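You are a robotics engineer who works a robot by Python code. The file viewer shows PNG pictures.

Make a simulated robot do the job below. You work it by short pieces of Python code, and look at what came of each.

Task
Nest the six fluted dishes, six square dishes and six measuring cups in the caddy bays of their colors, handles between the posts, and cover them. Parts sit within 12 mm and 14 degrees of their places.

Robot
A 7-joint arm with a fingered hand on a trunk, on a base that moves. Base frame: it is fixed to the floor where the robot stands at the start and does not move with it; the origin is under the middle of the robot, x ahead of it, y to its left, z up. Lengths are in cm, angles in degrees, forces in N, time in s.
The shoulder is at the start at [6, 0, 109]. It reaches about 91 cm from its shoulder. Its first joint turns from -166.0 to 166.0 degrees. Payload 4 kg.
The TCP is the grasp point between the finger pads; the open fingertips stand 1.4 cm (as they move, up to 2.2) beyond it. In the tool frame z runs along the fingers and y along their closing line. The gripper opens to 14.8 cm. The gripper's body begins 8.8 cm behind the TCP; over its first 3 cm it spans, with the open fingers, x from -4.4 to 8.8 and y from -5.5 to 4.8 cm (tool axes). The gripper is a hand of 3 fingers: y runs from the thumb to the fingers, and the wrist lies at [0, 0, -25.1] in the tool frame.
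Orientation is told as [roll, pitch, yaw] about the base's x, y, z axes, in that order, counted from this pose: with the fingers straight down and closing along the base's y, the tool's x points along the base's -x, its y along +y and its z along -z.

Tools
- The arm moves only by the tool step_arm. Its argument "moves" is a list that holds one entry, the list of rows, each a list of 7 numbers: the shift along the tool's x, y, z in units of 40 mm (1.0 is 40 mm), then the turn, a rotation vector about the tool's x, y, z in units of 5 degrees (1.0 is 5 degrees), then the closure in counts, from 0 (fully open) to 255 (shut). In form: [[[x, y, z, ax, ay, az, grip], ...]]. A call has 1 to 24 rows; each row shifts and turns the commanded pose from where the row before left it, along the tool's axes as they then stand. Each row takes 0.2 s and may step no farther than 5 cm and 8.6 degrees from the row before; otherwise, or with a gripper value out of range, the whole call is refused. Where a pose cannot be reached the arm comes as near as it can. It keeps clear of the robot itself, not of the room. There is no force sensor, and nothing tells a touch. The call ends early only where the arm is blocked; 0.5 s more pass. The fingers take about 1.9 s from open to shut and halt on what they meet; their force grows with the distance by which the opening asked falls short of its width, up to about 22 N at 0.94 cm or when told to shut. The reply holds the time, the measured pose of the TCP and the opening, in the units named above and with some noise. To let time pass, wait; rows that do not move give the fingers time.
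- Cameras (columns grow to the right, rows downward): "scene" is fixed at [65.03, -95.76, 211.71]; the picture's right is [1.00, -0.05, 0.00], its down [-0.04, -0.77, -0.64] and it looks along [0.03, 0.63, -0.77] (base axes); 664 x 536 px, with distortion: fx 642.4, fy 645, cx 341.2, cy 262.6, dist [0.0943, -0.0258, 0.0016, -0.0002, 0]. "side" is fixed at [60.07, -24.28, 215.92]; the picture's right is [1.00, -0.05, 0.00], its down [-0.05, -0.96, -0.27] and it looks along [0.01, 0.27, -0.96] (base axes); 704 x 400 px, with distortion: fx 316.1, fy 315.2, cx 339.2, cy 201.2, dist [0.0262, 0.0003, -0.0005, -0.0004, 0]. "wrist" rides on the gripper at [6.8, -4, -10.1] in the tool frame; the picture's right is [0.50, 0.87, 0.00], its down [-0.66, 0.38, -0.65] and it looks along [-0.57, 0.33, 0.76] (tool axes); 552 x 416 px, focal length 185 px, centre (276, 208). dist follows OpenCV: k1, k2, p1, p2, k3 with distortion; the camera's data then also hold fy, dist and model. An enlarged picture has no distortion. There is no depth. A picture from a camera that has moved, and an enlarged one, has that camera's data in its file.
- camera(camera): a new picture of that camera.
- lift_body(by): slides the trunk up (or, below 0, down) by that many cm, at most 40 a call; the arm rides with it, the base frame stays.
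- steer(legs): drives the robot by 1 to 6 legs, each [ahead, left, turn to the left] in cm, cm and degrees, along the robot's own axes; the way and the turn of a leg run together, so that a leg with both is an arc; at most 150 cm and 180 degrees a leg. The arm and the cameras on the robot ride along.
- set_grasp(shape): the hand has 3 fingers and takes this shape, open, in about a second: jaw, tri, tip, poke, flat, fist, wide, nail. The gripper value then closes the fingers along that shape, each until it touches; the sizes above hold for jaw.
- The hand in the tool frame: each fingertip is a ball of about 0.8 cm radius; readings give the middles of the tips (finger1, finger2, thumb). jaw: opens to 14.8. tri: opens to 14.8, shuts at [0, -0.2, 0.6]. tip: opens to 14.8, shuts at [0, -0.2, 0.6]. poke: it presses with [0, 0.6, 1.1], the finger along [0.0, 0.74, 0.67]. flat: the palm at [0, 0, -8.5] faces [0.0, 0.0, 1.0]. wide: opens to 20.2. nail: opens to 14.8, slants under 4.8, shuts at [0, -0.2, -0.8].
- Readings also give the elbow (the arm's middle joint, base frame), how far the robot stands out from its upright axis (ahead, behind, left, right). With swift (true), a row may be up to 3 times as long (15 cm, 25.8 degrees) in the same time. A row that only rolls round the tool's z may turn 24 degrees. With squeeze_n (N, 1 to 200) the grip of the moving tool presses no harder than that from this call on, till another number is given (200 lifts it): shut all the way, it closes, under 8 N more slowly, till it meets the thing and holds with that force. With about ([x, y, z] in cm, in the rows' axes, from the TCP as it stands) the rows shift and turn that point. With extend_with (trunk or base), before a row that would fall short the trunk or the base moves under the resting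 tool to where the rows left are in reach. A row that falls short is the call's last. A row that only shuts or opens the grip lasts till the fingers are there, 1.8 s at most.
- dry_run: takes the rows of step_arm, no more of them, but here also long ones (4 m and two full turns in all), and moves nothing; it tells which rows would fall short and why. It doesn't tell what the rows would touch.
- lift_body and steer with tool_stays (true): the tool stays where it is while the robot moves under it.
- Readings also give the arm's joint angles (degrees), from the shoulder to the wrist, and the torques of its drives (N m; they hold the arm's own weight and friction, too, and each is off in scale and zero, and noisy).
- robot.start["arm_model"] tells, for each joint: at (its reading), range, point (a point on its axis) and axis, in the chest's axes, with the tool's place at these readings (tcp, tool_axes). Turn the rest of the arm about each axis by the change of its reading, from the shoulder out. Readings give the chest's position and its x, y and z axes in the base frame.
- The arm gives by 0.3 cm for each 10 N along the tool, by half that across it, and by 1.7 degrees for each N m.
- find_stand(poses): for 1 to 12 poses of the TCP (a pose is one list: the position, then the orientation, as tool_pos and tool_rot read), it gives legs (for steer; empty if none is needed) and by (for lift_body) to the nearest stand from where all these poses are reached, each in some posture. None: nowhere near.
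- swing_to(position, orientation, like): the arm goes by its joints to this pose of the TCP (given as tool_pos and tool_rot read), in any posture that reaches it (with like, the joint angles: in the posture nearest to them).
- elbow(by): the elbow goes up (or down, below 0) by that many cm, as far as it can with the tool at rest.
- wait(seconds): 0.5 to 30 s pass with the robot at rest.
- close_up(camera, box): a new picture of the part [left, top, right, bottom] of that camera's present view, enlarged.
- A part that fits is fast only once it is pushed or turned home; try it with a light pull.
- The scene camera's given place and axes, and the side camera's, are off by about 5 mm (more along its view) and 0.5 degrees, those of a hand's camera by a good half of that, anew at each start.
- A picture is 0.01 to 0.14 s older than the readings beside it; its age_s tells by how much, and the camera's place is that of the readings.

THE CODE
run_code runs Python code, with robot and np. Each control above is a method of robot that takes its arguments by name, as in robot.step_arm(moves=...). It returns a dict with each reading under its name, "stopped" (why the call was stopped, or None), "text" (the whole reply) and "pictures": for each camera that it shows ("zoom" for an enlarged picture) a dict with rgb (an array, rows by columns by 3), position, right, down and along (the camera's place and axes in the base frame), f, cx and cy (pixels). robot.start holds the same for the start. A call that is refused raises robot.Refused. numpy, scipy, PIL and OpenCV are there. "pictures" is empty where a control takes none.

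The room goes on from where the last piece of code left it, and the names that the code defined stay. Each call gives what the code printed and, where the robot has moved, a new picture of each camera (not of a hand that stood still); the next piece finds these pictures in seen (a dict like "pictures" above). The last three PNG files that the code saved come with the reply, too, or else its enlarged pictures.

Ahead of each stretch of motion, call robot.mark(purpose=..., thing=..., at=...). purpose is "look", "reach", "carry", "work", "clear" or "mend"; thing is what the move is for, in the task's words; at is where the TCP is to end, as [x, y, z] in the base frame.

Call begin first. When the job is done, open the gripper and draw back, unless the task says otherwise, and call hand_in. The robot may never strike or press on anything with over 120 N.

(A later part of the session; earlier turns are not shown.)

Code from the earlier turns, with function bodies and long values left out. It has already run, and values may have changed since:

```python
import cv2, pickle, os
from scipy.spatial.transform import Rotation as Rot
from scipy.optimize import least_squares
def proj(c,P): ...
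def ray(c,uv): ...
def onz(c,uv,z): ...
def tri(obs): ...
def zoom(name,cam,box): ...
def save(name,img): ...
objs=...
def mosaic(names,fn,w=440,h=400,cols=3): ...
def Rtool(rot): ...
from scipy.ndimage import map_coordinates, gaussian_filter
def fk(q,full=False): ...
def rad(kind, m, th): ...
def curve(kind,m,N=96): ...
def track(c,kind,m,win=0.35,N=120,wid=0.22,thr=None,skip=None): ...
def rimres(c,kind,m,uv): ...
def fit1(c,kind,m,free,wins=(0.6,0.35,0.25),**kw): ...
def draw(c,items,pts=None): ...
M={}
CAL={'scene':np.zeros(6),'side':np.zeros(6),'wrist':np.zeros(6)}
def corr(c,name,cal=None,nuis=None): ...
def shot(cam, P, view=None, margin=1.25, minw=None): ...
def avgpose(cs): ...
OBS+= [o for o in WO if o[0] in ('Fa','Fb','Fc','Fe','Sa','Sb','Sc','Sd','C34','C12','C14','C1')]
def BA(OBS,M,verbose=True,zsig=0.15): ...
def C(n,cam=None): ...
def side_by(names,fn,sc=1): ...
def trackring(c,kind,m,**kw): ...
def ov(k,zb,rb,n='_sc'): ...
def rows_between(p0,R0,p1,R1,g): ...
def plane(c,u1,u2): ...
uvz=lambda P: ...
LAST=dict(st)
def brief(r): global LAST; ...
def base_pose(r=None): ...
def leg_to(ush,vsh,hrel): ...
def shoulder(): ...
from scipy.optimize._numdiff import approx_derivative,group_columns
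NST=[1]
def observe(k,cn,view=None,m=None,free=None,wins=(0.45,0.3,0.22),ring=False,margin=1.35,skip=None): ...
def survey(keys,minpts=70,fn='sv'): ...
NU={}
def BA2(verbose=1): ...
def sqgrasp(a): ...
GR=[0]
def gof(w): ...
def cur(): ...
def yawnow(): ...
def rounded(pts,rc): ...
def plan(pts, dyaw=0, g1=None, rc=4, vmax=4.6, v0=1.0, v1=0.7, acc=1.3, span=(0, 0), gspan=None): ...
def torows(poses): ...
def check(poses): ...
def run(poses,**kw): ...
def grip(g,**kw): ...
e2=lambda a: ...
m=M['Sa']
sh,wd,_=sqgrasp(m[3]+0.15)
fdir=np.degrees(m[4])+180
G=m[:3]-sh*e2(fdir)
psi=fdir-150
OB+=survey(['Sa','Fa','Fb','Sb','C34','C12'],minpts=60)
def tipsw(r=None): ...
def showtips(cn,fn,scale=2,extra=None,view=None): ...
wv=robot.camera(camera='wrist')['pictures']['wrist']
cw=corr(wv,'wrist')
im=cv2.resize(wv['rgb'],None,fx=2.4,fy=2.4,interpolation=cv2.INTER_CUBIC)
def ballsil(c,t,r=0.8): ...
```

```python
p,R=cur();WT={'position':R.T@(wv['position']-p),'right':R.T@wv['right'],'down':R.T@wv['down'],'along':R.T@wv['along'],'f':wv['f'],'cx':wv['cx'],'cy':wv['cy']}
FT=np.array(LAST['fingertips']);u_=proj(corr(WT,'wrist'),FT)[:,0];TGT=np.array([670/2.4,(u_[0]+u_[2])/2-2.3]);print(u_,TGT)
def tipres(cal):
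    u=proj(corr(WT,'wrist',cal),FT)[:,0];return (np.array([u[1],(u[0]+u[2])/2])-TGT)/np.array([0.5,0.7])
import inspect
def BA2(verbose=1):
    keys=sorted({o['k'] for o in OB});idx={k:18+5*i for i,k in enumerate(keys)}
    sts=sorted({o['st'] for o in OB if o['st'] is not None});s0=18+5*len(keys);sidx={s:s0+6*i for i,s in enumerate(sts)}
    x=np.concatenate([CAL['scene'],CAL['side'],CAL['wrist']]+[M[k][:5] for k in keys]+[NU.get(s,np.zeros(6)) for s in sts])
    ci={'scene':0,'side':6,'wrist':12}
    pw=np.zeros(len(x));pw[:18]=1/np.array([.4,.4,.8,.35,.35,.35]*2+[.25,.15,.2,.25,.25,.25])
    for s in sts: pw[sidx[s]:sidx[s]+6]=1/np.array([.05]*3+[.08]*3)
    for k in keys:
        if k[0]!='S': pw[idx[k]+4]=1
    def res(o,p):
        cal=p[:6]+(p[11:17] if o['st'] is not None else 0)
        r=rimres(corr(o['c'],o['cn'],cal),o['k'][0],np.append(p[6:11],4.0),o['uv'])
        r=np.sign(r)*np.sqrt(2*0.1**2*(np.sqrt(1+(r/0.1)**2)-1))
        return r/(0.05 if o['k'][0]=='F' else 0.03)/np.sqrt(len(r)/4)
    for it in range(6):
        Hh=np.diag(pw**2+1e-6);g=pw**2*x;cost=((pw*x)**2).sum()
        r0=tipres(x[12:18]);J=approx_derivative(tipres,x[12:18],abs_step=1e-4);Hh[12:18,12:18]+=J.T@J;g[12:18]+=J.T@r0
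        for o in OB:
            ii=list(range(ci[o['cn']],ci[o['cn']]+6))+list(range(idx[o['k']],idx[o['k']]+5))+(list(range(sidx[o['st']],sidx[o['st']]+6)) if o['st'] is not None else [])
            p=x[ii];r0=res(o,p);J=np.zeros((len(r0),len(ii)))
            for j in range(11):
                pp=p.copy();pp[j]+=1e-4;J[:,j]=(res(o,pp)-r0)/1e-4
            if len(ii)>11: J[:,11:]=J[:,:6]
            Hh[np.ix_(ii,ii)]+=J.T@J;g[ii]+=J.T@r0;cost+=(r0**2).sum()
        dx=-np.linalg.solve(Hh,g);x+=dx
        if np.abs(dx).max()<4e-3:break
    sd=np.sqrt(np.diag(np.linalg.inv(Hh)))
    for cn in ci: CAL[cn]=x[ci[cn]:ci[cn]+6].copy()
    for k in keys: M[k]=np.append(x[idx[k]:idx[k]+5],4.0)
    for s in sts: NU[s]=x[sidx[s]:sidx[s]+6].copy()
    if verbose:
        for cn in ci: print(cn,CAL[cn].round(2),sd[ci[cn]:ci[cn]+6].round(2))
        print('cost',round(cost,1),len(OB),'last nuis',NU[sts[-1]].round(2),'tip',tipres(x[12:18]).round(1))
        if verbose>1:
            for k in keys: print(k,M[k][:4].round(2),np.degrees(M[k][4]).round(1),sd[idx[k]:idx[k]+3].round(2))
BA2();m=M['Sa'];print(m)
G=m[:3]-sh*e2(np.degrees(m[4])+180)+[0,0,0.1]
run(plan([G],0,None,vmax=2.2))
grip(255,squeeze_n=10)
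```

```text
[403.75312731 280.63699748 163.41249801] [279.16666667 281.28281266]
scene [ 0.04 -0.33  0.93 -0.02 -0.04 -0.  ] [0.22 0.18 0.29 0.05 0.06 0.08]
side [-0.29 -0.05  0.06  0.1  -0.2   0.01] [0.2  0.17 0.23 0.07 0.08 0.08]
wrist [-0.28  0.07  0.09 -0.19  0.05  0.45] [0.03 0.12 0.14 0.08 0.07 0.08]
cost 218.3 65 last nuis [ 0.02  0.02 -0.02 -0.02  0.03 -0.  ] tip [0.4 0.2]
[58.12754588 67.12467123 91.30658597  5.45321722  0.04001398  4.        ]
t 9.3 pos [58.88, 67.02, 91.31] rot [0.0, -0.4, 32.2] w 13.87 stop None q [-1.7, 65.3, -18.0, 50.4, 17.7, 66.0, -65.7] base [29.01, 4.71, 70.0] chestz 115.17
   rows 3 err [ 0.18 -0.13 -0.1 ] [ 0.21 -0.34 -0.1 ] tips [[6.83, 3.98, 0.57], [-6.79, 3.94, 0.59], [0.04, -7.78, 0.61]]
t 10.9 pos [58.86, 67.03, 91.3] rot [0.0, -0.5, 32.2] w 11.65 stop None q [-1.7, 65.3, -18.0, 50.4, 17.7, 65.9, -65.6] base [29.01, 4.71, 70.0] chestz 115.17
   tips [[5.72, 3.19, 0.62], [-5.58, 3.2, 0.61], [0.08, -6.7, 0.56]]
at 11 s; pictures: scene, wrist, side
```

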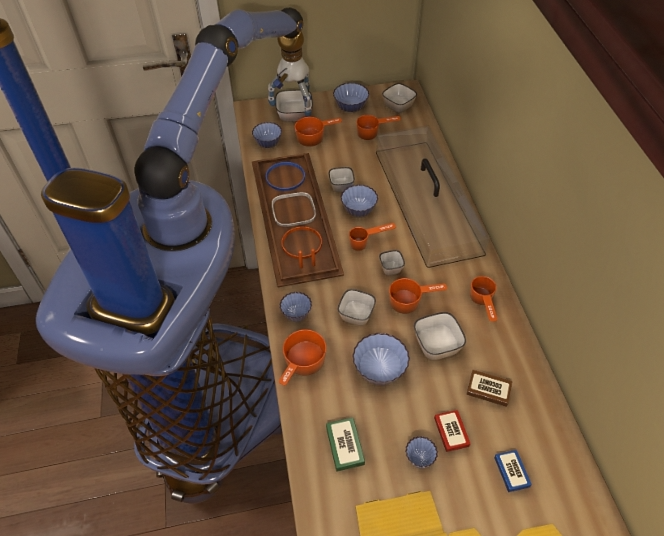

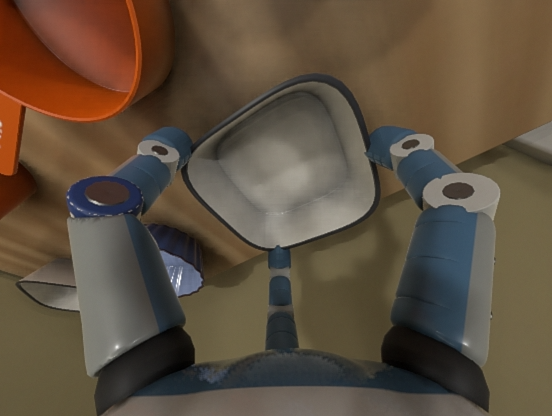

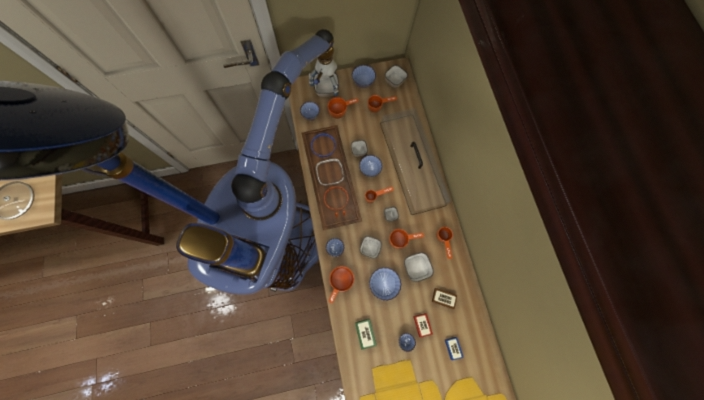

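```python
# keep track of the commanded pose
CMD=[G+np.array([0.03,-0.03,-0.1]),Rot.from_rotvec(np.radians([0.24,-0.25,-0.05])).as_matrix()@Rtool([0,0,32.28])]
def meas(): return np.array(LAST['tool_pos'],float),Rtool(LAST['tool_rot'])
def cur(): return CMD[0].copy(),CMD[1].copy()
def rotof(R): return Rot.from_matrix(R@np.diag([-1.,1,-1])).as_euler('xyz',degrees=True)
def yawnow(): return rotof(CMD[1])[2]
def plan(pts,dyaw=0,g1=None,rc=4,vmax=4.6,v0=1.0,v1=0.7,acc=1.3,span=(0,0),gspan=None,tilt=(0,0)):
    p0,R0=cur();P,s=rounded([p0]+list(pts),rc);Lt=s[-1]
    def ramp(sp):
        u=np.clip((s-sp[0])/max(Lt-sp[0]-sp[1],1e-6),0,1);k=0.15
        return np.where(u<k,u*u/(2*k),np.where(u>1-k,(1-k)-(1-u)**2/(2*k),u-k/2))/(1-k)
    fr=ramp(span);y=dyaw*fr
    g=GR[0]+((GR[0] if g1 is None else g1)-GR[0])*ramp(gspan or span)
    v=np.minimum(vmax,np.minimum(np.sqrt(v0**2+2*acc*s),np.sqrt(v1**2+2*acc*(Lt-s))))
    dt=np.maximum(np.diff(s)/v[1:],np.abs(np.diff(y))/8.0);T=np.r_[0,np.cumsum(dt)];n=max(1,int(np.ceil(T[-1])))
    tt=np.linspace(0,T[-1],n+1)[1:];I=lambda a:np.interp(tt,T,a)
    r0=rotof(R0)
    return [(np.array(p),Rtool([r0[0]*(1-f)+tilt[0]*f,r0[1]*(1-f)+tilt[1]*f,r0[2]+yy]),gg) for p,yy,gg,f in zip(np.stack([I(P[:,i]) for i in range(3)],1),I(y),I(g),I(fr))]
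def run(poses,**kw):
    assert check(poses)
    rows=torows(poses)
    for i in range(0,len(rows),24):
        r=robot.step_arm(moves=[rows[i:i+24]],**kw);GR[0]=rows[i:i+24][-1][6]
        if r['stopped']: break
    brief(r);print('   rows',len(rows),'err',(np.array(r['tool_pos'])-poses[-1][0]).round(2),np.degrees(Rot.from_matrix(Rtool(r['tool_rot'])@poses[-1][1].T).as_rotvec()).round(2),'tips',r['fingertips'])
    if r['stopped']: CMD[:]=meas()
    else: CMD[:]=poses[-1][:2]
    assert not r['stopped'],r['text']
    return r
def tiltcam(c,ctr,t):
    R=Rot.from_rotvec(np.radians([t[0],t[1],0])).as_matrix().T;d=dict(c)
    d['position']=ctr+R@(c['position']-ctr)
    for a in('right','down','along'): d[a]=R@c[a]
    return d
def fit6(cams,kind,m,wins=(0.6,0.35,0.22),tsig=3.,zsig=1.):
    m=np.array(m,float);t=np.zeros(2);z0=m[2]
    for win in wins:
        uvs=[track(tiltcam(c,m[:3],t),kind,m,win,wid=0.3 if kind!='C' else 0.2) for c in cams]
        def f(p):
            mm=m.copy();mm[:3]=p[:3];mm[4]=p[3]
            return np.concatenate([rimres(tiltcam(c,mm[:3],p[4:6]),kind,mm,uv) for c,uv in zip(cams,uvs) if len(uv)]+[p[4:6]/tsig*0.1,[(p[2]-z0)/zsig*0.1,0 if kind=='S' else p[3]]])
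        s=least_squares(f,np.r_[m[:3],m[4],t],loss='cauchy',f_scale=0.08);m[:3]=s.x[:3];m[4]=s.x[3];t=s.x[4:6]
    r=f(s.x)[:-4];ims=[draw(tiltcam(c,m[:3],t),[curve(kind,m)[0]],uv) for c,uv in zip(cams,uvs)]
    return m,t,[len(u) for u in uvs],np.sqrt(np.mean(r[np.abs(r)<.2]**2)),ims
HELD={}
def inhand(k,guess,cams=('wrist',)):
    wv=robot.camera(camera='wrist')['pictures']['wrist'];P=curve(k[0],guess)[0]
    cs=[corr(shot(cn,P,wv if cn=='wrist' else None,1.3),cn) for cn in cams]
    m,t,n,e,ims=fit6(cs,k[0],guess);p,R=meas()
    HELD.update(k=k,c=R.T@(m[:3]-p),dyaw=np.degrees(m[4])-LAST['tool_rot'][2],m=m)
    print('held',k,m[:3].round(2),'in tool',HELD['c'].round(2),'yaw',np.degrees(m[4]).round(1),'tilt',t.round(1),n,round(e,3))
    return m,ims
def heldnow():
    p,R=meas();m=HELD['m'].copy();m[:3]=p+R@HELD['c'];m[4]=np.radians(HELD['dyaw']+LAST['tool_rot'][2]);return m
def tcp_for(ctr,psi): return np.array(ctr)-Rtool([0,0,psi])@HELD['c']
m,ims=inhand('Sa',M['Sa']);print(M['Sa'])
psi=np.degrees(M['Sr'][4])-HELD['dyaw'];tgt=np.r_[M['Sr'][:2],M['Sa'][2]+0.65];Pl=tcp_for(tgt,psi)
robot.mark(purpose='carry',thing='largest square dish',at=[float(v) for v in Pl])
p,_=cur()
run(plan([p+[0,0,8],np.r_[Pl[:2],p[2]+8],Pl+[0,0,2.8]],psi-yawnow(),rc=[(3,5),(5,4)],span=(5,2)))
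m,ims=inhand('Sa',heldnow());side_by(ims,'ih')
o=survey(['Sr','Cr','Fr','Sc','Fc','C14'],minpts=60)
```

```text
held Sa [58.25 66.95 91.35] in tool [ 0.56  0.25 -0.05] yaw 2.1 tilt [ 0.2 -0. ] [115] 0.026
[58.12754588 67.12467123 91.30658597  5.45321722  0.04001398  4.        ]
t 14.1 pos [58.51, 24.67, 94.58] rot [0.2, 0.0, 40.1] w 11.47 stop None q [19.2, 17.2, -25.3, 136.8, 15.7, 28.7, -117.6] base [29.01, 4.71, 70.0] chestz 115.19
   rows 14 err [ 0.02  0.11 -0.13] [ 0.15  0.13 -0.16] tips [[5.6, 3.23, 0.58], [-5.58, 3.2, 0.61], [0.08, -6.7, 0.56]]
held Sa [58.14 24.21 94.61] in tool [ 0.58 -0.11 -0.03] yaw 10.7 tilt [2.9 1.8] [97] 0.049
Sr [ 0.22 -0.13] 33 0.037 False | Fr [ 0.17 -0.35] 67 0.033 True | Sc [ 0.03 -0.26] 120 0.041 True | Fc [ 0.06 -0.2 ] 36 0.057 False |
at 14 s; pictures: scene, wrist, side, ih.png, sv.png
```

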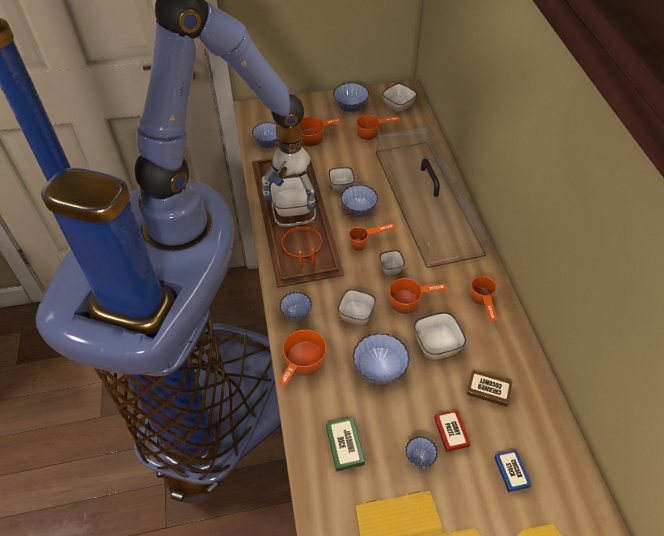

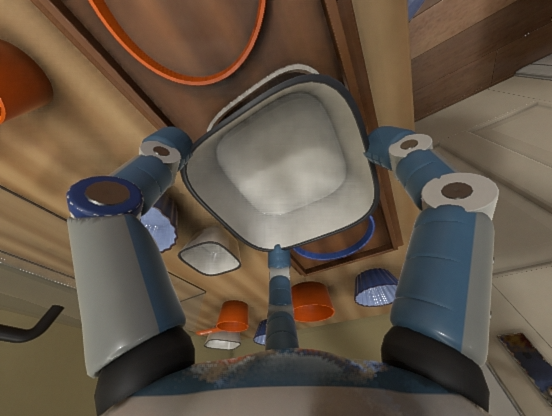

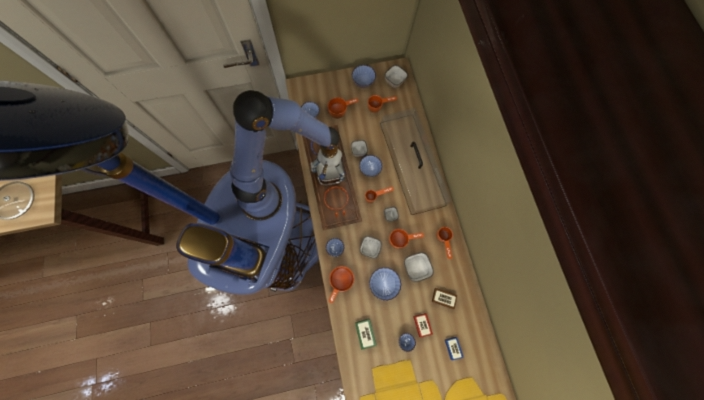

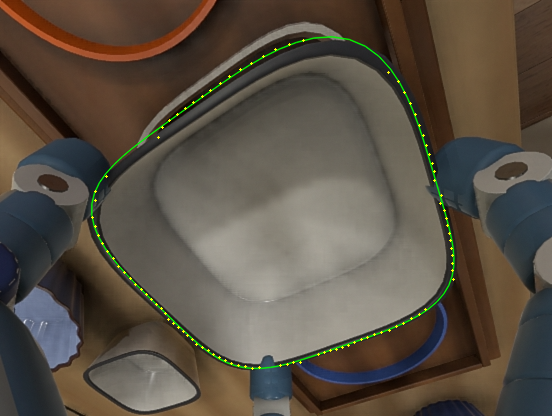

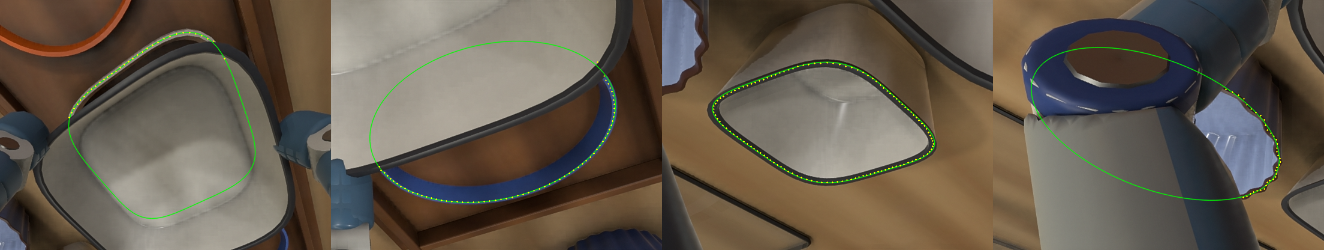

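```python
track_ridge=track
RHO={'F':0.13,'S':0.16,'C':0.09}
def track_in(c,kind,m,win=0.35,N=140,wid=None,thr=None,skip=None):
    P,th=curve(kind,m,N);dep=(P-c['position'])@c['along'];uv=proj(c,P)-0.5
    tg=np.roll(uv,-1,0)-np.roll(uv,1,0);tg/=np.linalg.norm(tg,axis=1,keepdims=True)+1e-9;nr=np.stack([tg[:,1],-tg[:,0]],1)
    if ((uv-uv.mean(0))*nr).sum()<0: nr=-nr
    # pixels per cm across the rim, seen square to the ray
    T3=np.roll(P,-1,0)-np.roll(P,1,0);n3=np.cross(T3,P-c['position']);n3/=np.linalg.norm(n3,axis=1,keepdims=True)
    s=np.abs(((proj(c,P+0.01*n3)-0.5-uv)*nr).sum(1))/0.01
    im=c['rgb'].astype(np.float32)
    g=np.log(im[...,2]+6) if kind=='F' else np.log(im[...,2]*0.7+im[...,1]*0.3+6)
    g=gaussian_filter(g,0.7);rho=RHO[kind]
    ts=np.linspace(-win,win,61)
    def samp(o):
        xy=uv[:,None,:]+((ts[None,:]-rho)*s[:,None]+np.reshape(o,(-1,1)))[...,None]*nr[:,None,:]
        return sum(map_coordinates(g,[xy[...,1]+k*tg[:,None,1],xy[...,0]+k*tg[:,None,0]],order=1,mode='nearest') for k in (-1,0,1))/3
    d=np.maximum(1.0,0.04*s);sc=np.minimum(samp(-d)-samp(d),samp(-2.5*d)-samp(2.5*d))
    j=sc.argmax(1);best=sc.max(1);H,W=g.shape;out=uv+(ts[j]*s)[:,None]*nr
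    ok=(best>(thr or 0.25))&(j>0)&(j<len(ts)-1)&(out[:,0]>4)&(out[:,0]<W-4)&(out[:,1]>4)&(out[:,1]<H-4)&(dep>1)
    return out[ok]+0.5
# calibrate the bead radius on free-standing dishes
for k,n in (('Sf','_sc'),('Se','_sc'),('Sd','_sc'),('Sb','_sc'),('Fe','_sc'),('Fd','_sc'),('Ff','_sc'),('Fc','_sc'),('Fe','_si'),('Sf','_si')):
    c=C(k+n);uv=track_in(c,k[0],M[k]);r=rimres(c,k[0],M[k],uv);print(k,n,len(uv),np.median(r).round(3),r.std().round(3),end=' | ')
print()
def track(c,kind,m,win=0.35,N=120,wid=0.22,thr=None,skip=None):
    if kind=='C' or thr is not None: return track_ridge(c,kind,m,win,N,wid,thr,skip)
    return track_in(c,kind,m,win)
m,ims=inhand('Sa',np.r_[58.0,24.5,94.6,M['Sa'][3],np.radians(10),4])
oo=[observe('Sa',cn,m=m) for cn in ('scene','side')]
for x in oo: print(x['m'].round(2),len(x['uv']),x['e'])
side_by(ims+[oo[0]['im']],'ih');print(M['Sr'])
OB+=[x for x in o if x['k']=='Sc'];BA2();print(M['Sr'],M['Sc'])
```

```text
Sf _sc 140 -0.03 0.066 | Se _sc 140 -0.029 0.028 | Sd _sc 138 -0.006 0.045 | Sb _sc 140 -0.014 0.042 | Fe _sc 140 0.0 0.073 | Fd _sc 139 -0.0 0.062 | Ff _sc 136 0.0 0.101 | Fc _sc 140 -0.025 0.073 | Fe _si 140 0.0 0.059 | Sf _si 138 0.023 0.064 | 
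held Sa [58.11 24.42 94.59] in tool [ 0.47  0.07 -0.01] yaw 9.9 tilt [0.7 0.8] [126] 0.024
[57.87 24.72 94.59  5.45  0.17  4.  ] 83 0.07196558052153254
[58.   23.83 94.59  5.45  0.17  4.  ] 75 0.06898039161343215
[57.90600754 24.39309665 89.06816668  5.36301496  0.17663866  4.        ]
scene [ 0.19 -0.29  0.7  -0.03 -0.05 -0.02] [0.21 0.17 0.27 0.05 0.06 0.07]
side [-0.2  -0.06 -0.09  0.08 -0.19 -0.02] [0.19 0.17 0.22 0.07 0.08 0.07]
wrist [-0.28  0.09  0.14 -0.2   0.07  0.42] [0.03 0.12 0.14 0.07 0.07 0.08]
cost 225.0 66 last nuis [ 0.05  0.04 -0.01 -0.05  0.05 -0.03] tip [0.3 0.4]
[57.999079   24.40446902 88.96700008  5.3726895   0.17708631  4.        ] [71.18967327 34.17325958 90.81359019  3.25479976  0.09947875  4.        ]
at 14 s; pictures: ih.png
```

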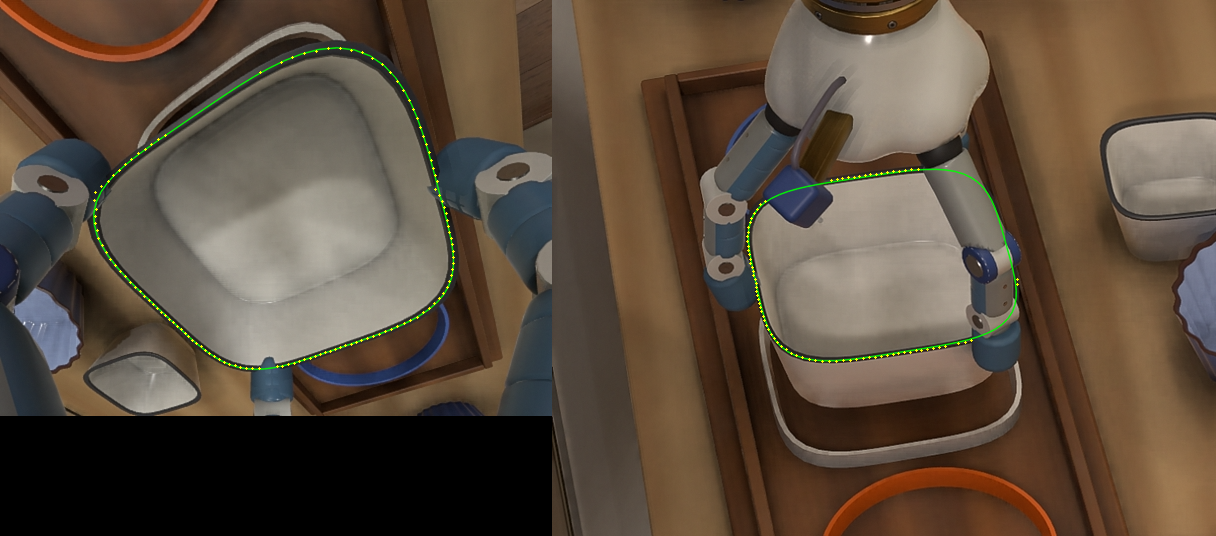

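```python
for k,n in (('Sf','_sc'),('Sb','_sc'),('Sf','_si'),('Fe','_sc')):
    c=C(k+n);uv=track_in(c,k[0],M[k]);r=rimres(c,k[0],M[k],uv);Q=onz(c,uv,M[k][2])-M[k][:3];th=np.degrees(np.arctan2(Q[:,1],Q[:,0]))%360
    uv2=track_ridge(c,k[0],M[k]);r2=rimres(c,k[0],M[k],uv2);Q=onz(c,uv2,M[k][2])-M[k][:3];th2=np.degrees(np.arctan2(Q[:,1],Q[:,0]))%360
    print(k,n,np.array([np.median(r[(th>=a)&(th<a+30)]) for a in range(0,360,30)]).round(2));print('   ridge',np.array([np.median(r2[(th2>=a)&(th2<a+30)]) for a in range(0,360,30)]).round(2))
z=robot.close_up(camera='wrist',box=[250,60,400,200])['pictures']['zoom']
z2=shot('scene',curve('S',M['Sf'])[0],None,1.05);z3=shot('scene',curve('F',M['Fe'])[0],None,1.05)
side_by([z['rgb'],cv2.resize(z2['rgb'][100:420,150:520],None,fx=2,fy=2,interpolation=cv2.INTER_CUBIC)],'ih')
```

```text
Sf _sc [-0.08 -0.1  -0.07 -0.04 -0.04  0.06  0.07  0.07  0.04  0.07  0.04 -0.08]
   ridge [ 0.   -0.03  0.   -0.01 -0.01  0.01  0.    0.   -0.02  0.   -0.01 -0.02]
Sb _sc [-0.04 -0.02 -0.02 -0.03 -0.02 -0.03  0.05  0.07  0.06  0.04  0.05  0.03]
   ridge [-0.01 -0.01 -0.01 -0.01  0.01  0.01 -0.02 -0.01 -0.01 -0.01 -0.02 -0.01]
Sf _si [-0.06 -0.09  0.    0.02  0.02  0.07  0.06  0.06  0.01  0.02 -0.02 -0.08]
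numpy/_core/fromnumeric.py:3860: RuntimeWarning: Mean of empty slice.
  return _methods._mean(a, axis=axis, dtype=dtype,
numpy/_core/_methods.py:144: RuntimeWarning: invalid value encountered in scalar divide
  ret = ret.dtype.type(ret / rcount)
   ridge [ 0.01  0.01  0.01  0.01 -0.01 -0.01   nan -0.01  0.01  0.03  0.02 -0.03]
Fe _sc [-0.02 -0.06 -0.08 -0.05 -0.03  0.    0.06  0.04  0.04  0.03  0.04  0.01]
   ridge [ 0.01  0.    0.04 -0.06  0.02  0.01  0.01 -0.02  0.   -0.01  0.04  0.03]
at 14 s; pictures: ih.png
```

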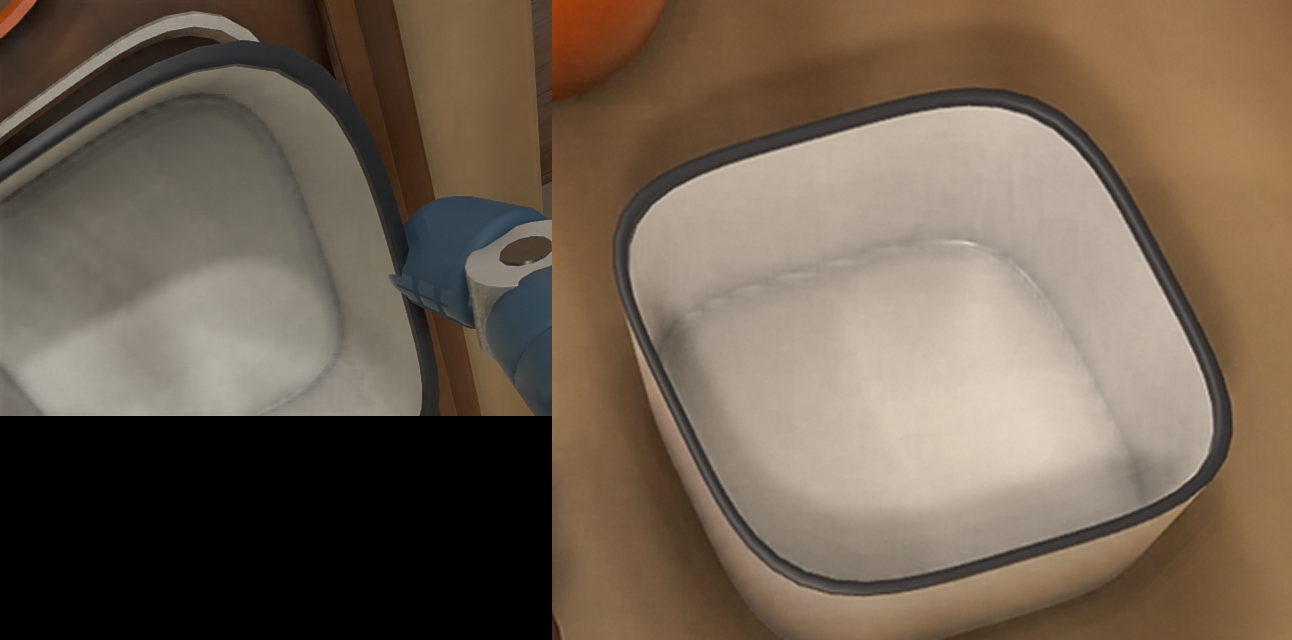

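```python
def lower(dxy,dz,dyaw=0,vmax=1.6):
    p,R=cur();q=p+np.r_[dxy,dz]
    mid=p+np.r_[dxy,dz*0.3]
    return run(plan([mid,q],dyaw,None,rc=0.6,vmax=vmax,v0=0.8,v1=0.35,acc=0.5,span=(0,abs(dz)*0.55)))
def wrap(a): return (a+180)%360-180
def azim(P): d=np.array(P)[:2]-shoulder()[:2];return np.degrees(np.arctan2(d[1],d[0]))
def dist(P): return np.linalg.norm(np.array(P)[:2]-shoulder()[:2])
lower(np.array([0.0,-0.08]),91.9-LAST['tool_pos'][2],0.2)
robot.mark(purpose='clear',thing='largest square dish',at=[58.5,24.6,96.0])
grip(gof(13.4))
m=M['Sf'];print(m,dist(m),azim(m))
sh,wd,_=sqgrasp(m[3]+0.15)
for f in range(4):
    fd=np.degrees(m[4])+90*f;G=m[:3]-sh*e2(fd)
    cl=[min(np.linalg.norm((G+(wd/2+1.5)*e2(fd+a))[:2]-M[k][:2])-M[k][3]*(1.15 if k[0]=='S' else 1) for k in objs if k!='Sf') for a in(0,120,240)]
    print(fd,round(dist(G),1),np.round(cl,1),[round(wrap(fd-o),1) for o in(-90,150,30)])
```

```text
t 15.0 pos [58.4, 24.47, 91.95] rot [-0.3, -0.1, 40.4] w 11.47 stop None q [22.4, 21.3, -21.8, 137.9, 19.5, 23.3, -121.3] base [29.01, 4.71, 70.0] chestz 115.2
   rows 3 err [-0.09 -0.01 -0.08] [-0.16 -0.27 -0.06] tips [[5.6, 3.23, 0.58], [-5.58, 3.2, 0.61], [0.08, -6.7, 0.56]]
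t 16.4 pos [58.41, 24.47, 91.97] rot [-0.2, -0.1, 40.4] w 13.44 stop None q [22.4, 21.2, -21.8, 137.8, 19.6, 23.4, -121.4] base [29.01, 4.71, 70.0] chestz 115.2
   tips [[6.48, 3.82, 0.65], [-6.48, 3.66, 0.57], [0.03, -7.64, 0.58]]
[ 90.59240065 -17.52990425  91.16911581   4.89223366   0.27273954   4.        ] 65.50308922136078 -25.147840604929513
15.626824497839872 65.1 [9.  2.9 5.4] [np.float64(105.6), np.float64(-134.4), np.float64(-14.4)]
105.62682449783988 65.8 [ 3.2  2.8 12.4] [np.float64(-164.4), np.float64(-44.4), np.float64(75.6)]
195.62682449783986 65.9 [ 2.2 13.1  6. ] [np.float64(-74.4), np.float64(45.6), np.float64(165.6)]
285.6268244978399 65.2 [9.4 6.9 4.3] [np.float64(15.6), np.float64(135.6), np.float64(-104.4)]
at 16 s; pictures: scene, wrist, side
```

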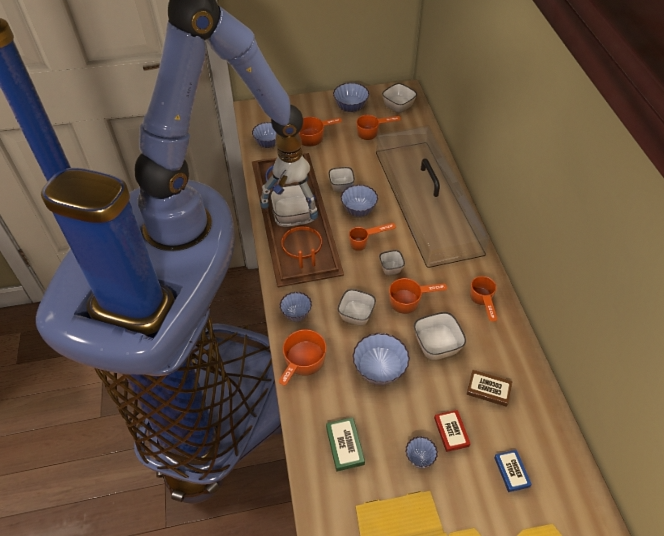

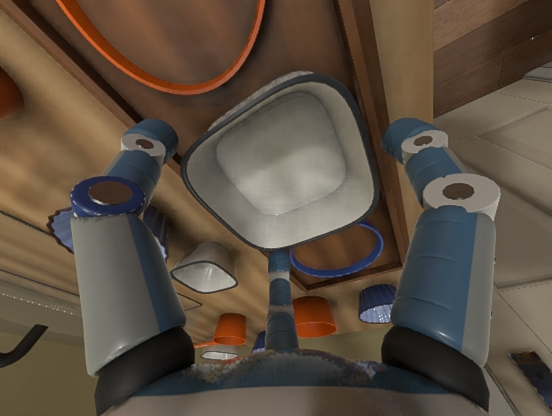

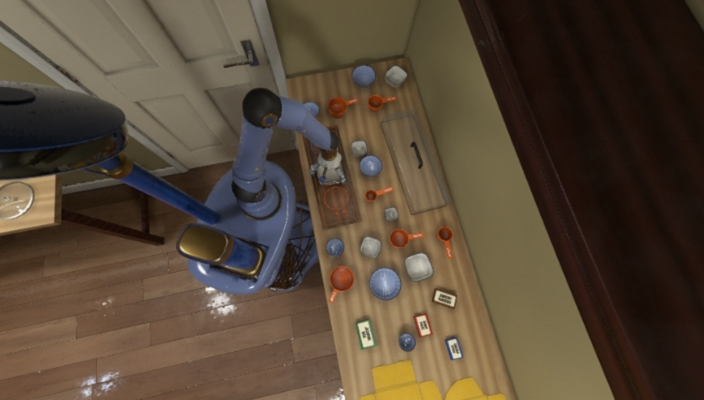

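```python
# re-track the first pictures with the inner-edge tracker, for one consistent measure
for o,(k,cn,c,uv) in zip(OB,OBS):
    if k[0] in 'FS' and k[1:]!='r':
        cc=corr(c,cn);u=track_in(cc,k[0],M[k],0.3);r=rimres(cc,k[0],M[k],u);o['uv']=u[np.abs(r)<0.2]
def strip(o,st=None): d={a:b for a,b in o.items() if a not in('im',)};d['st']=st;return d
def newstation():
    NST[0]+=1;return NST[0]-1
M['Sa1']=heldnow();wv=robot.camera(camera='wrist')['pictures']['wrist']
o=observe('Sa1','wrist',wv,free=[0,1,2,4]);print(o['m'],len(o['uv']),o['e']);M['Sa1']=o['m'];s_=newstation();OB.append(strip(o,s_))
for k in ('Sc',):
    o=observe(k,'wrist',wv);print(k,(o['m']-M[k]).round(2),len(o['uv']));OB.append(strip(o,s_))
def sq_target(k,fd,dz=0.45):
    m=M[k];sh,wd,_=sqgrasp(m[3]+0.1);return m[:3]-sh*e2(fd)+[0,0,dz],wd
G,wd=sq_target('Sf',np.degrees(M['Sf'][4])-90);psi=np.degrees(M['Sf'][4])
robot.mark(purpose='reach',thing='second square dish',at=[float(v) for v in G])
p,_=cur()
run(plan([p+[0,0,7],G+[0,0,7.5],G+[0,0,3.5]],psi-yawnow(),gof(wd+1.6),rc=[(4,6),(8,4)],span=(4,2)))
def fixed_obs(k,add=True,minpts=60,free=None,wins=(0.5,0.3,0.2)):
    out=[]
    for cn in ('scene','side'):
        o=observe(k,cn,free=free,wins=wins);out.append(o);ok=len(o['uv'])>=minpts and o['e']<0.09
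        print('  ',k,cn,o['m'][:3].round(2),np.degrees(o['m'][4]).round(1),len(o['uv']),round(o['e'],3),ok)
        if add and ok: OB.append(strip(o))
    return out
oo=fixed_obs('Sa1');side_by([o['im'] for o in oo],'nest')
OB+=survey(['Sf','Fe','C23','C13','Se'],minpts=70);BA2(2)
```

```text
[57.9883646  24.32955433 92.03171659  5.45321722  0.17873786  4.        ] 140 0.019756659913339438
Sc [0.09 0.02 0.   0.   0.01 0.  ] 138
t 20.5 pos [90.45, -17.19, 95.08] rot [-0.3, 0.1, 15.5] w 12.64 stop None q [86.7, 71.6, -30.1, 32.6, 28.6, 79.8, -138.2] base [29.01, 4.71, 70.0] chestz 115.15
   rows 16 err [-0.01 -0.15 -0.04] [-0.32  0.02 -0.13] tips [[6.05, 3.48, 0.6], [-6.19, 3.59, 0.65], [0.05, -7.01, 0.66]]
   Sa1 scene [57.89 24.35 92.03] 10.4 75 0.027 True
   Sa1 side [57.91 24.33 92.03] 10.2 134 0.023 True
Sf [ 0.24 -0.15] 140 0.021 True | C23 [ 0.33 -0.11] 60 0.062 False | C13 [ 0.29 -0.09] 69 0.024 False | 
scene [ 0.53 -0.35  0.24 -0.09 -0.12 -0.07] [0.16 0.16 0.2  0.05 0.05 0.05]
side [-0.14 -0.3  -0.43 -0.04 -0.18 -0.1 ] [0.19 0.16 0.19 0.06 0.08 0.05]
wrist [-0.31  0.07  0.18 -0.12  0.15  0.41] [0.03 0.11 0.14 0.07 0.07 0.06]
cost 221.2 71 last nuis [ 0.05 -0.03  0.01  0.02  0.04  0.01] tip [0.4 0.6]
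C1 [ 60.78 -20.62  91.73   4.59] 0.0 [0.07 0.07 0.17]
C12 [79.92 55.71 91.49  3.25] 0.0 [0.06 0.09 0.17]
C13 [102.81  -5.35  91.39   2.81] 0.0 [0.09 0.09 0.18]
C14 [74.61 12.21 91.37  2.37] 0.0 [0.06 0.07 0.17]
C23 [84.38 -6.25 91.61  3.7 ] 0.0 [0.07 0.08 0.18]
C34 [62.78 54.48 91.65  4.15] 0.0 [0.05 0.09 0.17]
Cr [60.2  12.61 88.86  4.99] 0.0 [0.06 0.07 0.17]
Fa [50.45 53.53 90.74  4.2 ] 0.0 [0.05 0.09 0.18]
Fb [75.8  70.13 90.96  5.4 ] 0.0 [0.07 0.1  0.18]
Fc [75.59 25.42 90.87  4.8 ] 0.0 [0.06 0.08 0.17]
Fd [58.8  -8.36 90.7   3.58] 0.0 [0.07 0.08 0.19]
Fe [ 77.25 -23.28  91.11   5.97] 0.0 [0.08 0.08 0.18]
Ff [ 83.42 -44.28  90.54   2.98] 0.0 [0.1  0.09 0.2 ]
Fr [55.75 37.17 88.87  5.28] 0.0 [0.05 0.08 0.17]
Sa [58.21 67.23 91.1   5.48] 2.4 [0.06 0.09 0.17]
Sa1 [57.98 24.34 91.93  5.47] 10.3 [0.05 0.07 0.17]
Sb [90.66 69.46 90.85  4.38] 42.8 [0.07 0.11 0.18]
Sc [71.26 34.15 90.72  3.27] 5.9 [0.06 0.08 0.17]
Sd [82.27  4.11 90.62  2.72] 11.6 [0.07 0.08 0.17]
Se [72.88 -9.02 90.85  3.81] -23.0 [0.07 0.08 0.18]
Sf [ 90.8  -17.62  90.98   4.91] 15.8 [0.08 0.08 0.18]
Sr [58.07 24.42 88.83  5.39] 10.2 [0.05 0.07 0.17]
at 21 s; pictures: scene, wrist, side, nest.png, sv.png
```

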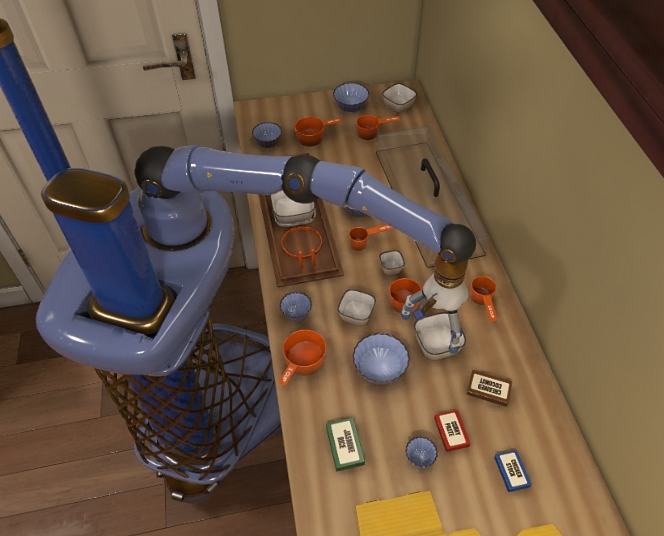

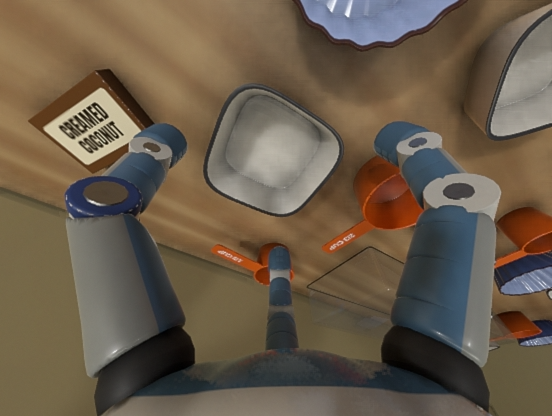

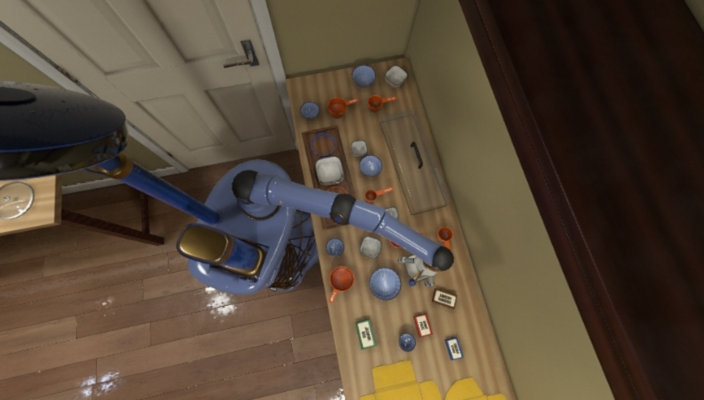

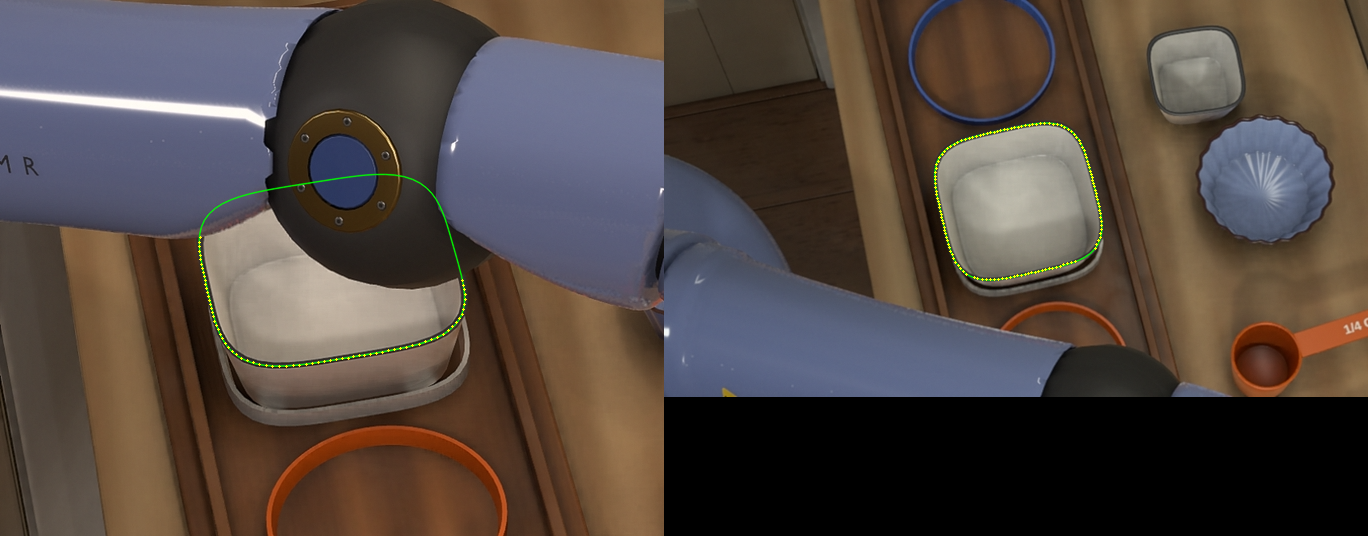

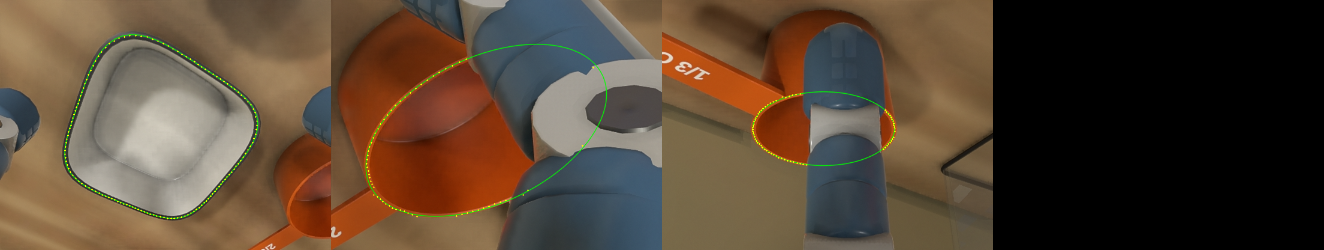

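```python
def off(): return meas()[0]-CMD[0]
G,wd=sq_target('Sf',np.degrees(M['Sf'][4])-90)
run(plan([G-0.5*off()*[1,1,0]],0,None,vmax=2.2,v1=0.5))
grip(255,squeeze_n=8)
m,ims=inhand('Sf',M['Sf']);print(M['Sf'])
def carry(k,base,thing,zc=None,via=None,lift_in=0,hover=4.6,rise=0.2,psi=None):
    b=M[base]
    if psi is None:
        psi=yawnow()+(wrap(4*(np.degrees(b[4])-HELD['dyaw']-yawnow()))/4 if k[0]=='S' else 0)
    tgt=np.r_[b[:2],b[2]+rise];Pl=tcp_for(tgt,psi);H=Pl+[0,0,hover]
    robot.mark(purpose='carry',thing=thing,at=[float(v) for v in Pl])
    p,_=cur();zc=zc or max(H[2]+1.5,100.);inw=-e2(azim(p))*lift_in
    pts=[np.r_[p[:2],zc]+inw]+([] if via is None else [np.r_[v[:2],zc] for v in via])+[np.r_[H[:2],zc],H]
    rc=[(max(1,zc-p[2]-5),6)]+[(10,10)]*(len(pts)-3)+[(6,4)]
    return run(plan(pts,psi-yawnow(),rc=rc,span=(5.5,1.5)))
carry('Sf','Sa1','second square dish',lift_in=0.5)
m,ims=inhand('Sf',heldnow());o=observe('Sf','scene',m=m);print(o['m'].round(2),len(o['uv']),M['Sa1'].round(2));side_by(ims+[o['im']],'ih')
```

```text
t 21.6 pos [90.61, -16.86, 91.65] rot [-0.3, 0.2, 15.5] w 12.64 stop None q [86.7, 74.5, -29.2, 33.1, 28.7, 76.4, -138.1] base [29.01, 4.71, 70.0] chestz 115.19
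   rows 3 err [-0.06  0.19  0.22] [-0.34  0.11 -0.13] tips [[6.05, 3.48, 0.6], [-6.2, 3.49, 0.62], [0.05, -7.01, 0.66]]
t 23.2 pos [90.6, -16.86, 91.63] rot [-0.3, 0.2, 15.5] w 10.59 stop None q [86.6, 74.4, -29.3, 33.4, 28.6, 76.2, -138.1] base [29.01, 4.71, 70.0] chestz 115.19
   tips [[5.11, 2.88, 0.62], [-5.25, 2.98, 0.59], [-0.01, -6.22, 0.53]]
held Sf [ 90.88 -17.61  91.1 ] in tool [-0.07 -0.8   0.53] yaw 15.8 tilt [ 0.3 -0.1] [140] 0.023
[ 90.80235693 -17.61758072  90.97848369   4.91184281   0.27603442   4.        ]
t 26.9 pos [57.73, 25.12, 97.31] rot [-0.2, 0.2, 10.0] w 10.43 stop None q [8.1, 12.8, -34.9, 136.6, 13.2, 33.8, -83.6] base [29.01, 4.71, 70.0] chestz 115.26
   rows 16 err [-0.04  0.01  0.05] [-0.23  0.16 -0.01] tips [[5.11, 2.88, 0.62], [-5.25, 2.98, 0.59], [-0.01, -6.22, 0.53]]
held Sf [57.86 24.52 96.91] in tool [-0.03 -0.62  0.41] yaw 10.5 tilt [ 1.3 -0.4] [140] 0.027
[57.89 24.52 96.91  4.91  0.18  4.  ] 108 [57.98 24.34 91.93  5.47  0.18  4.  ]
at 27 s; pictures: scene, wrist, side, ih.png
```

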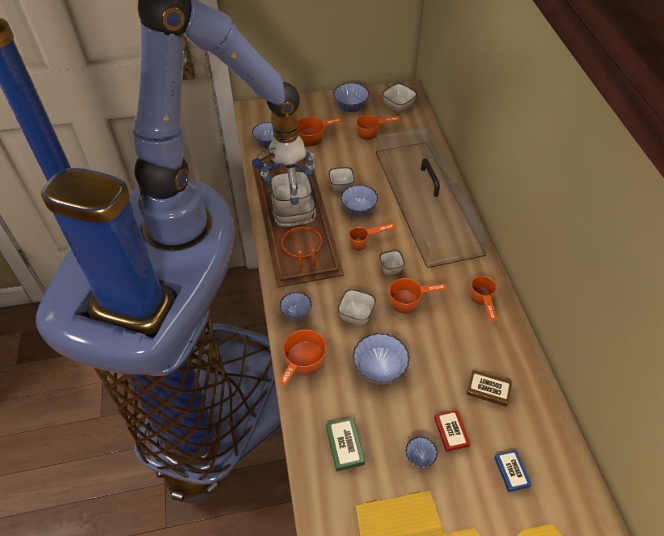

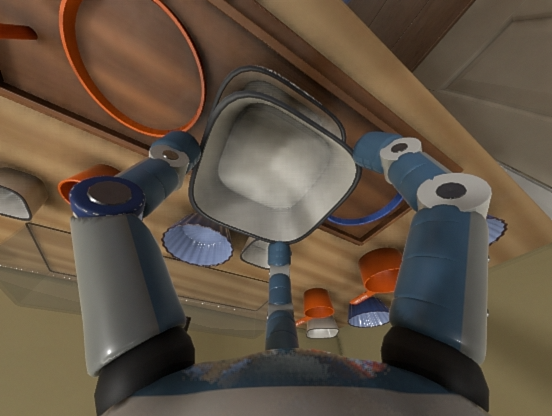

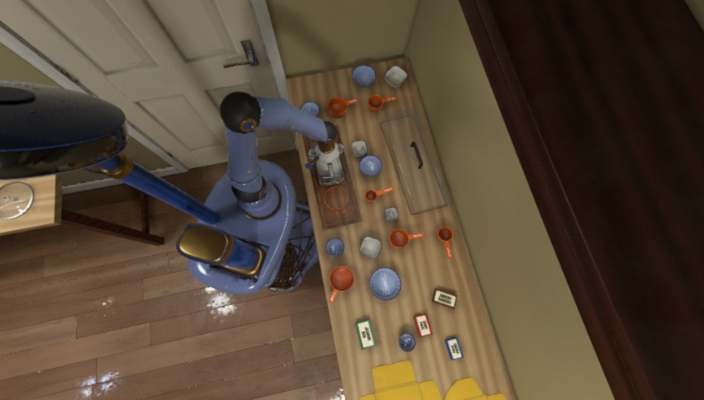

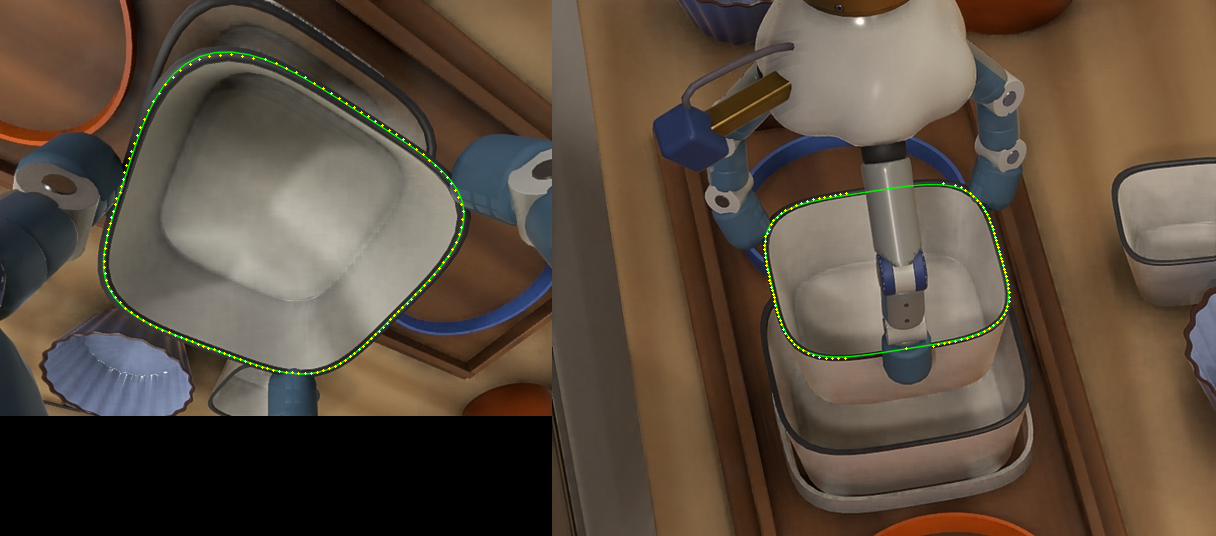

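```python
def nest(k,base,thing,dxy=None,dyaw=None,zt=None,openby=1.5,clear=1.57):
    b=M[base];h=heldnow()
    if dxy is None: dxy=b[:2]-h[:2]
    if dyaw is None: dyaw=wrap(4*np.degrees(b[4]-h[4]))/4 if k[0]=='S' else 0
    if zt is None: zt=b[2]+clear
    print('corr',np.round(dxy,2),round(dyaw,1),'zt',round(zt,2))
    lower(np.array(dxy),zt-LAST['tool_pos'][2],dyaw)
    m,_=inhand(k,heldnow())
    return m
def letgo(k,thing,openby=1.6,rise=0.2,base=None):
    p=LAST['tool_pos'];robot.mark(purpose='clear',thing=thing,at=[p[0],p[1],p[2]+4]);h=heldnow()
    grip(gof(min(14.8,LAST['grip_width']+openby)))
    if base is not None: h[2]=M[base][2]+rise
    wv=robot.camera(camera='wrist')['pictures']['wrist']
    c=corr(shot('wrist',curve(k[0],h)[0],wv,1.4),'wrist')
    m,t,n,e,ims=fit6([c],k[0],h,wins=(0.5,0.3,0.2));M[k+'1']=m
    print('placed',k,m[:3].round(2),'yaw',np.degrees(m[4]).round(1),'tilt',t.round(1),n,round(e,3),'vs base',None if base is None else (m-M[base])[:3].round(2))
    side_by(ims,'pl')
nest('Sf','Sa1','second square dish')
letgo('Sf','second square dish',base='Sa1')
```

```text
corr [ 0.11 -0.18] -0.2 zt 93.5
t 28.0 pos [57.91, 24.89, 93.32] rot [-0.1, 0.2, 9.5] w 10.43 stop None q [13.9, 19.7, -29.6, 137.7, 21.5, 27.0, -91.2] base [29.01, 4.71, 70.0] chestz 115.26
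   rows 4 err [ 0.03 -0.04 -0.13] [-0.13  0.18 -0.33] tips [[5.11, 2.88, 0.62], [-5.25, 2.98, 0.59], [-0.01, -6.22, 0.53]]
held Sf [58.09 24.26 92.95] in tool [-0.07 -0.65  0.37] yaw 9.9 tilt [ 1.3 -0.4] [140] 0.029
t 29.4 pos [57.88, 25.1, 93.47] rot [0.0, 0.2, 9.5] w 12.05 stop None q [13.9, 19.6, -29.7, 137.7, 21.5, 27.0, -91.1] base [29.01, 4.71, 70.0] chestz 115.26
   tips [[5.78, 3.3, 0.51], [-5.84, 3.4, 0.73], [0.0, -6.92, 0.59]]
placed Sf [58.03 24.38 92.17] yaw 10.2 tilt [ 0.3 -0.4] [140] 0.025 vs base [0.05 0.05 0.24]
at 29 s; pictures: scene, wrist, side, pl.png
```

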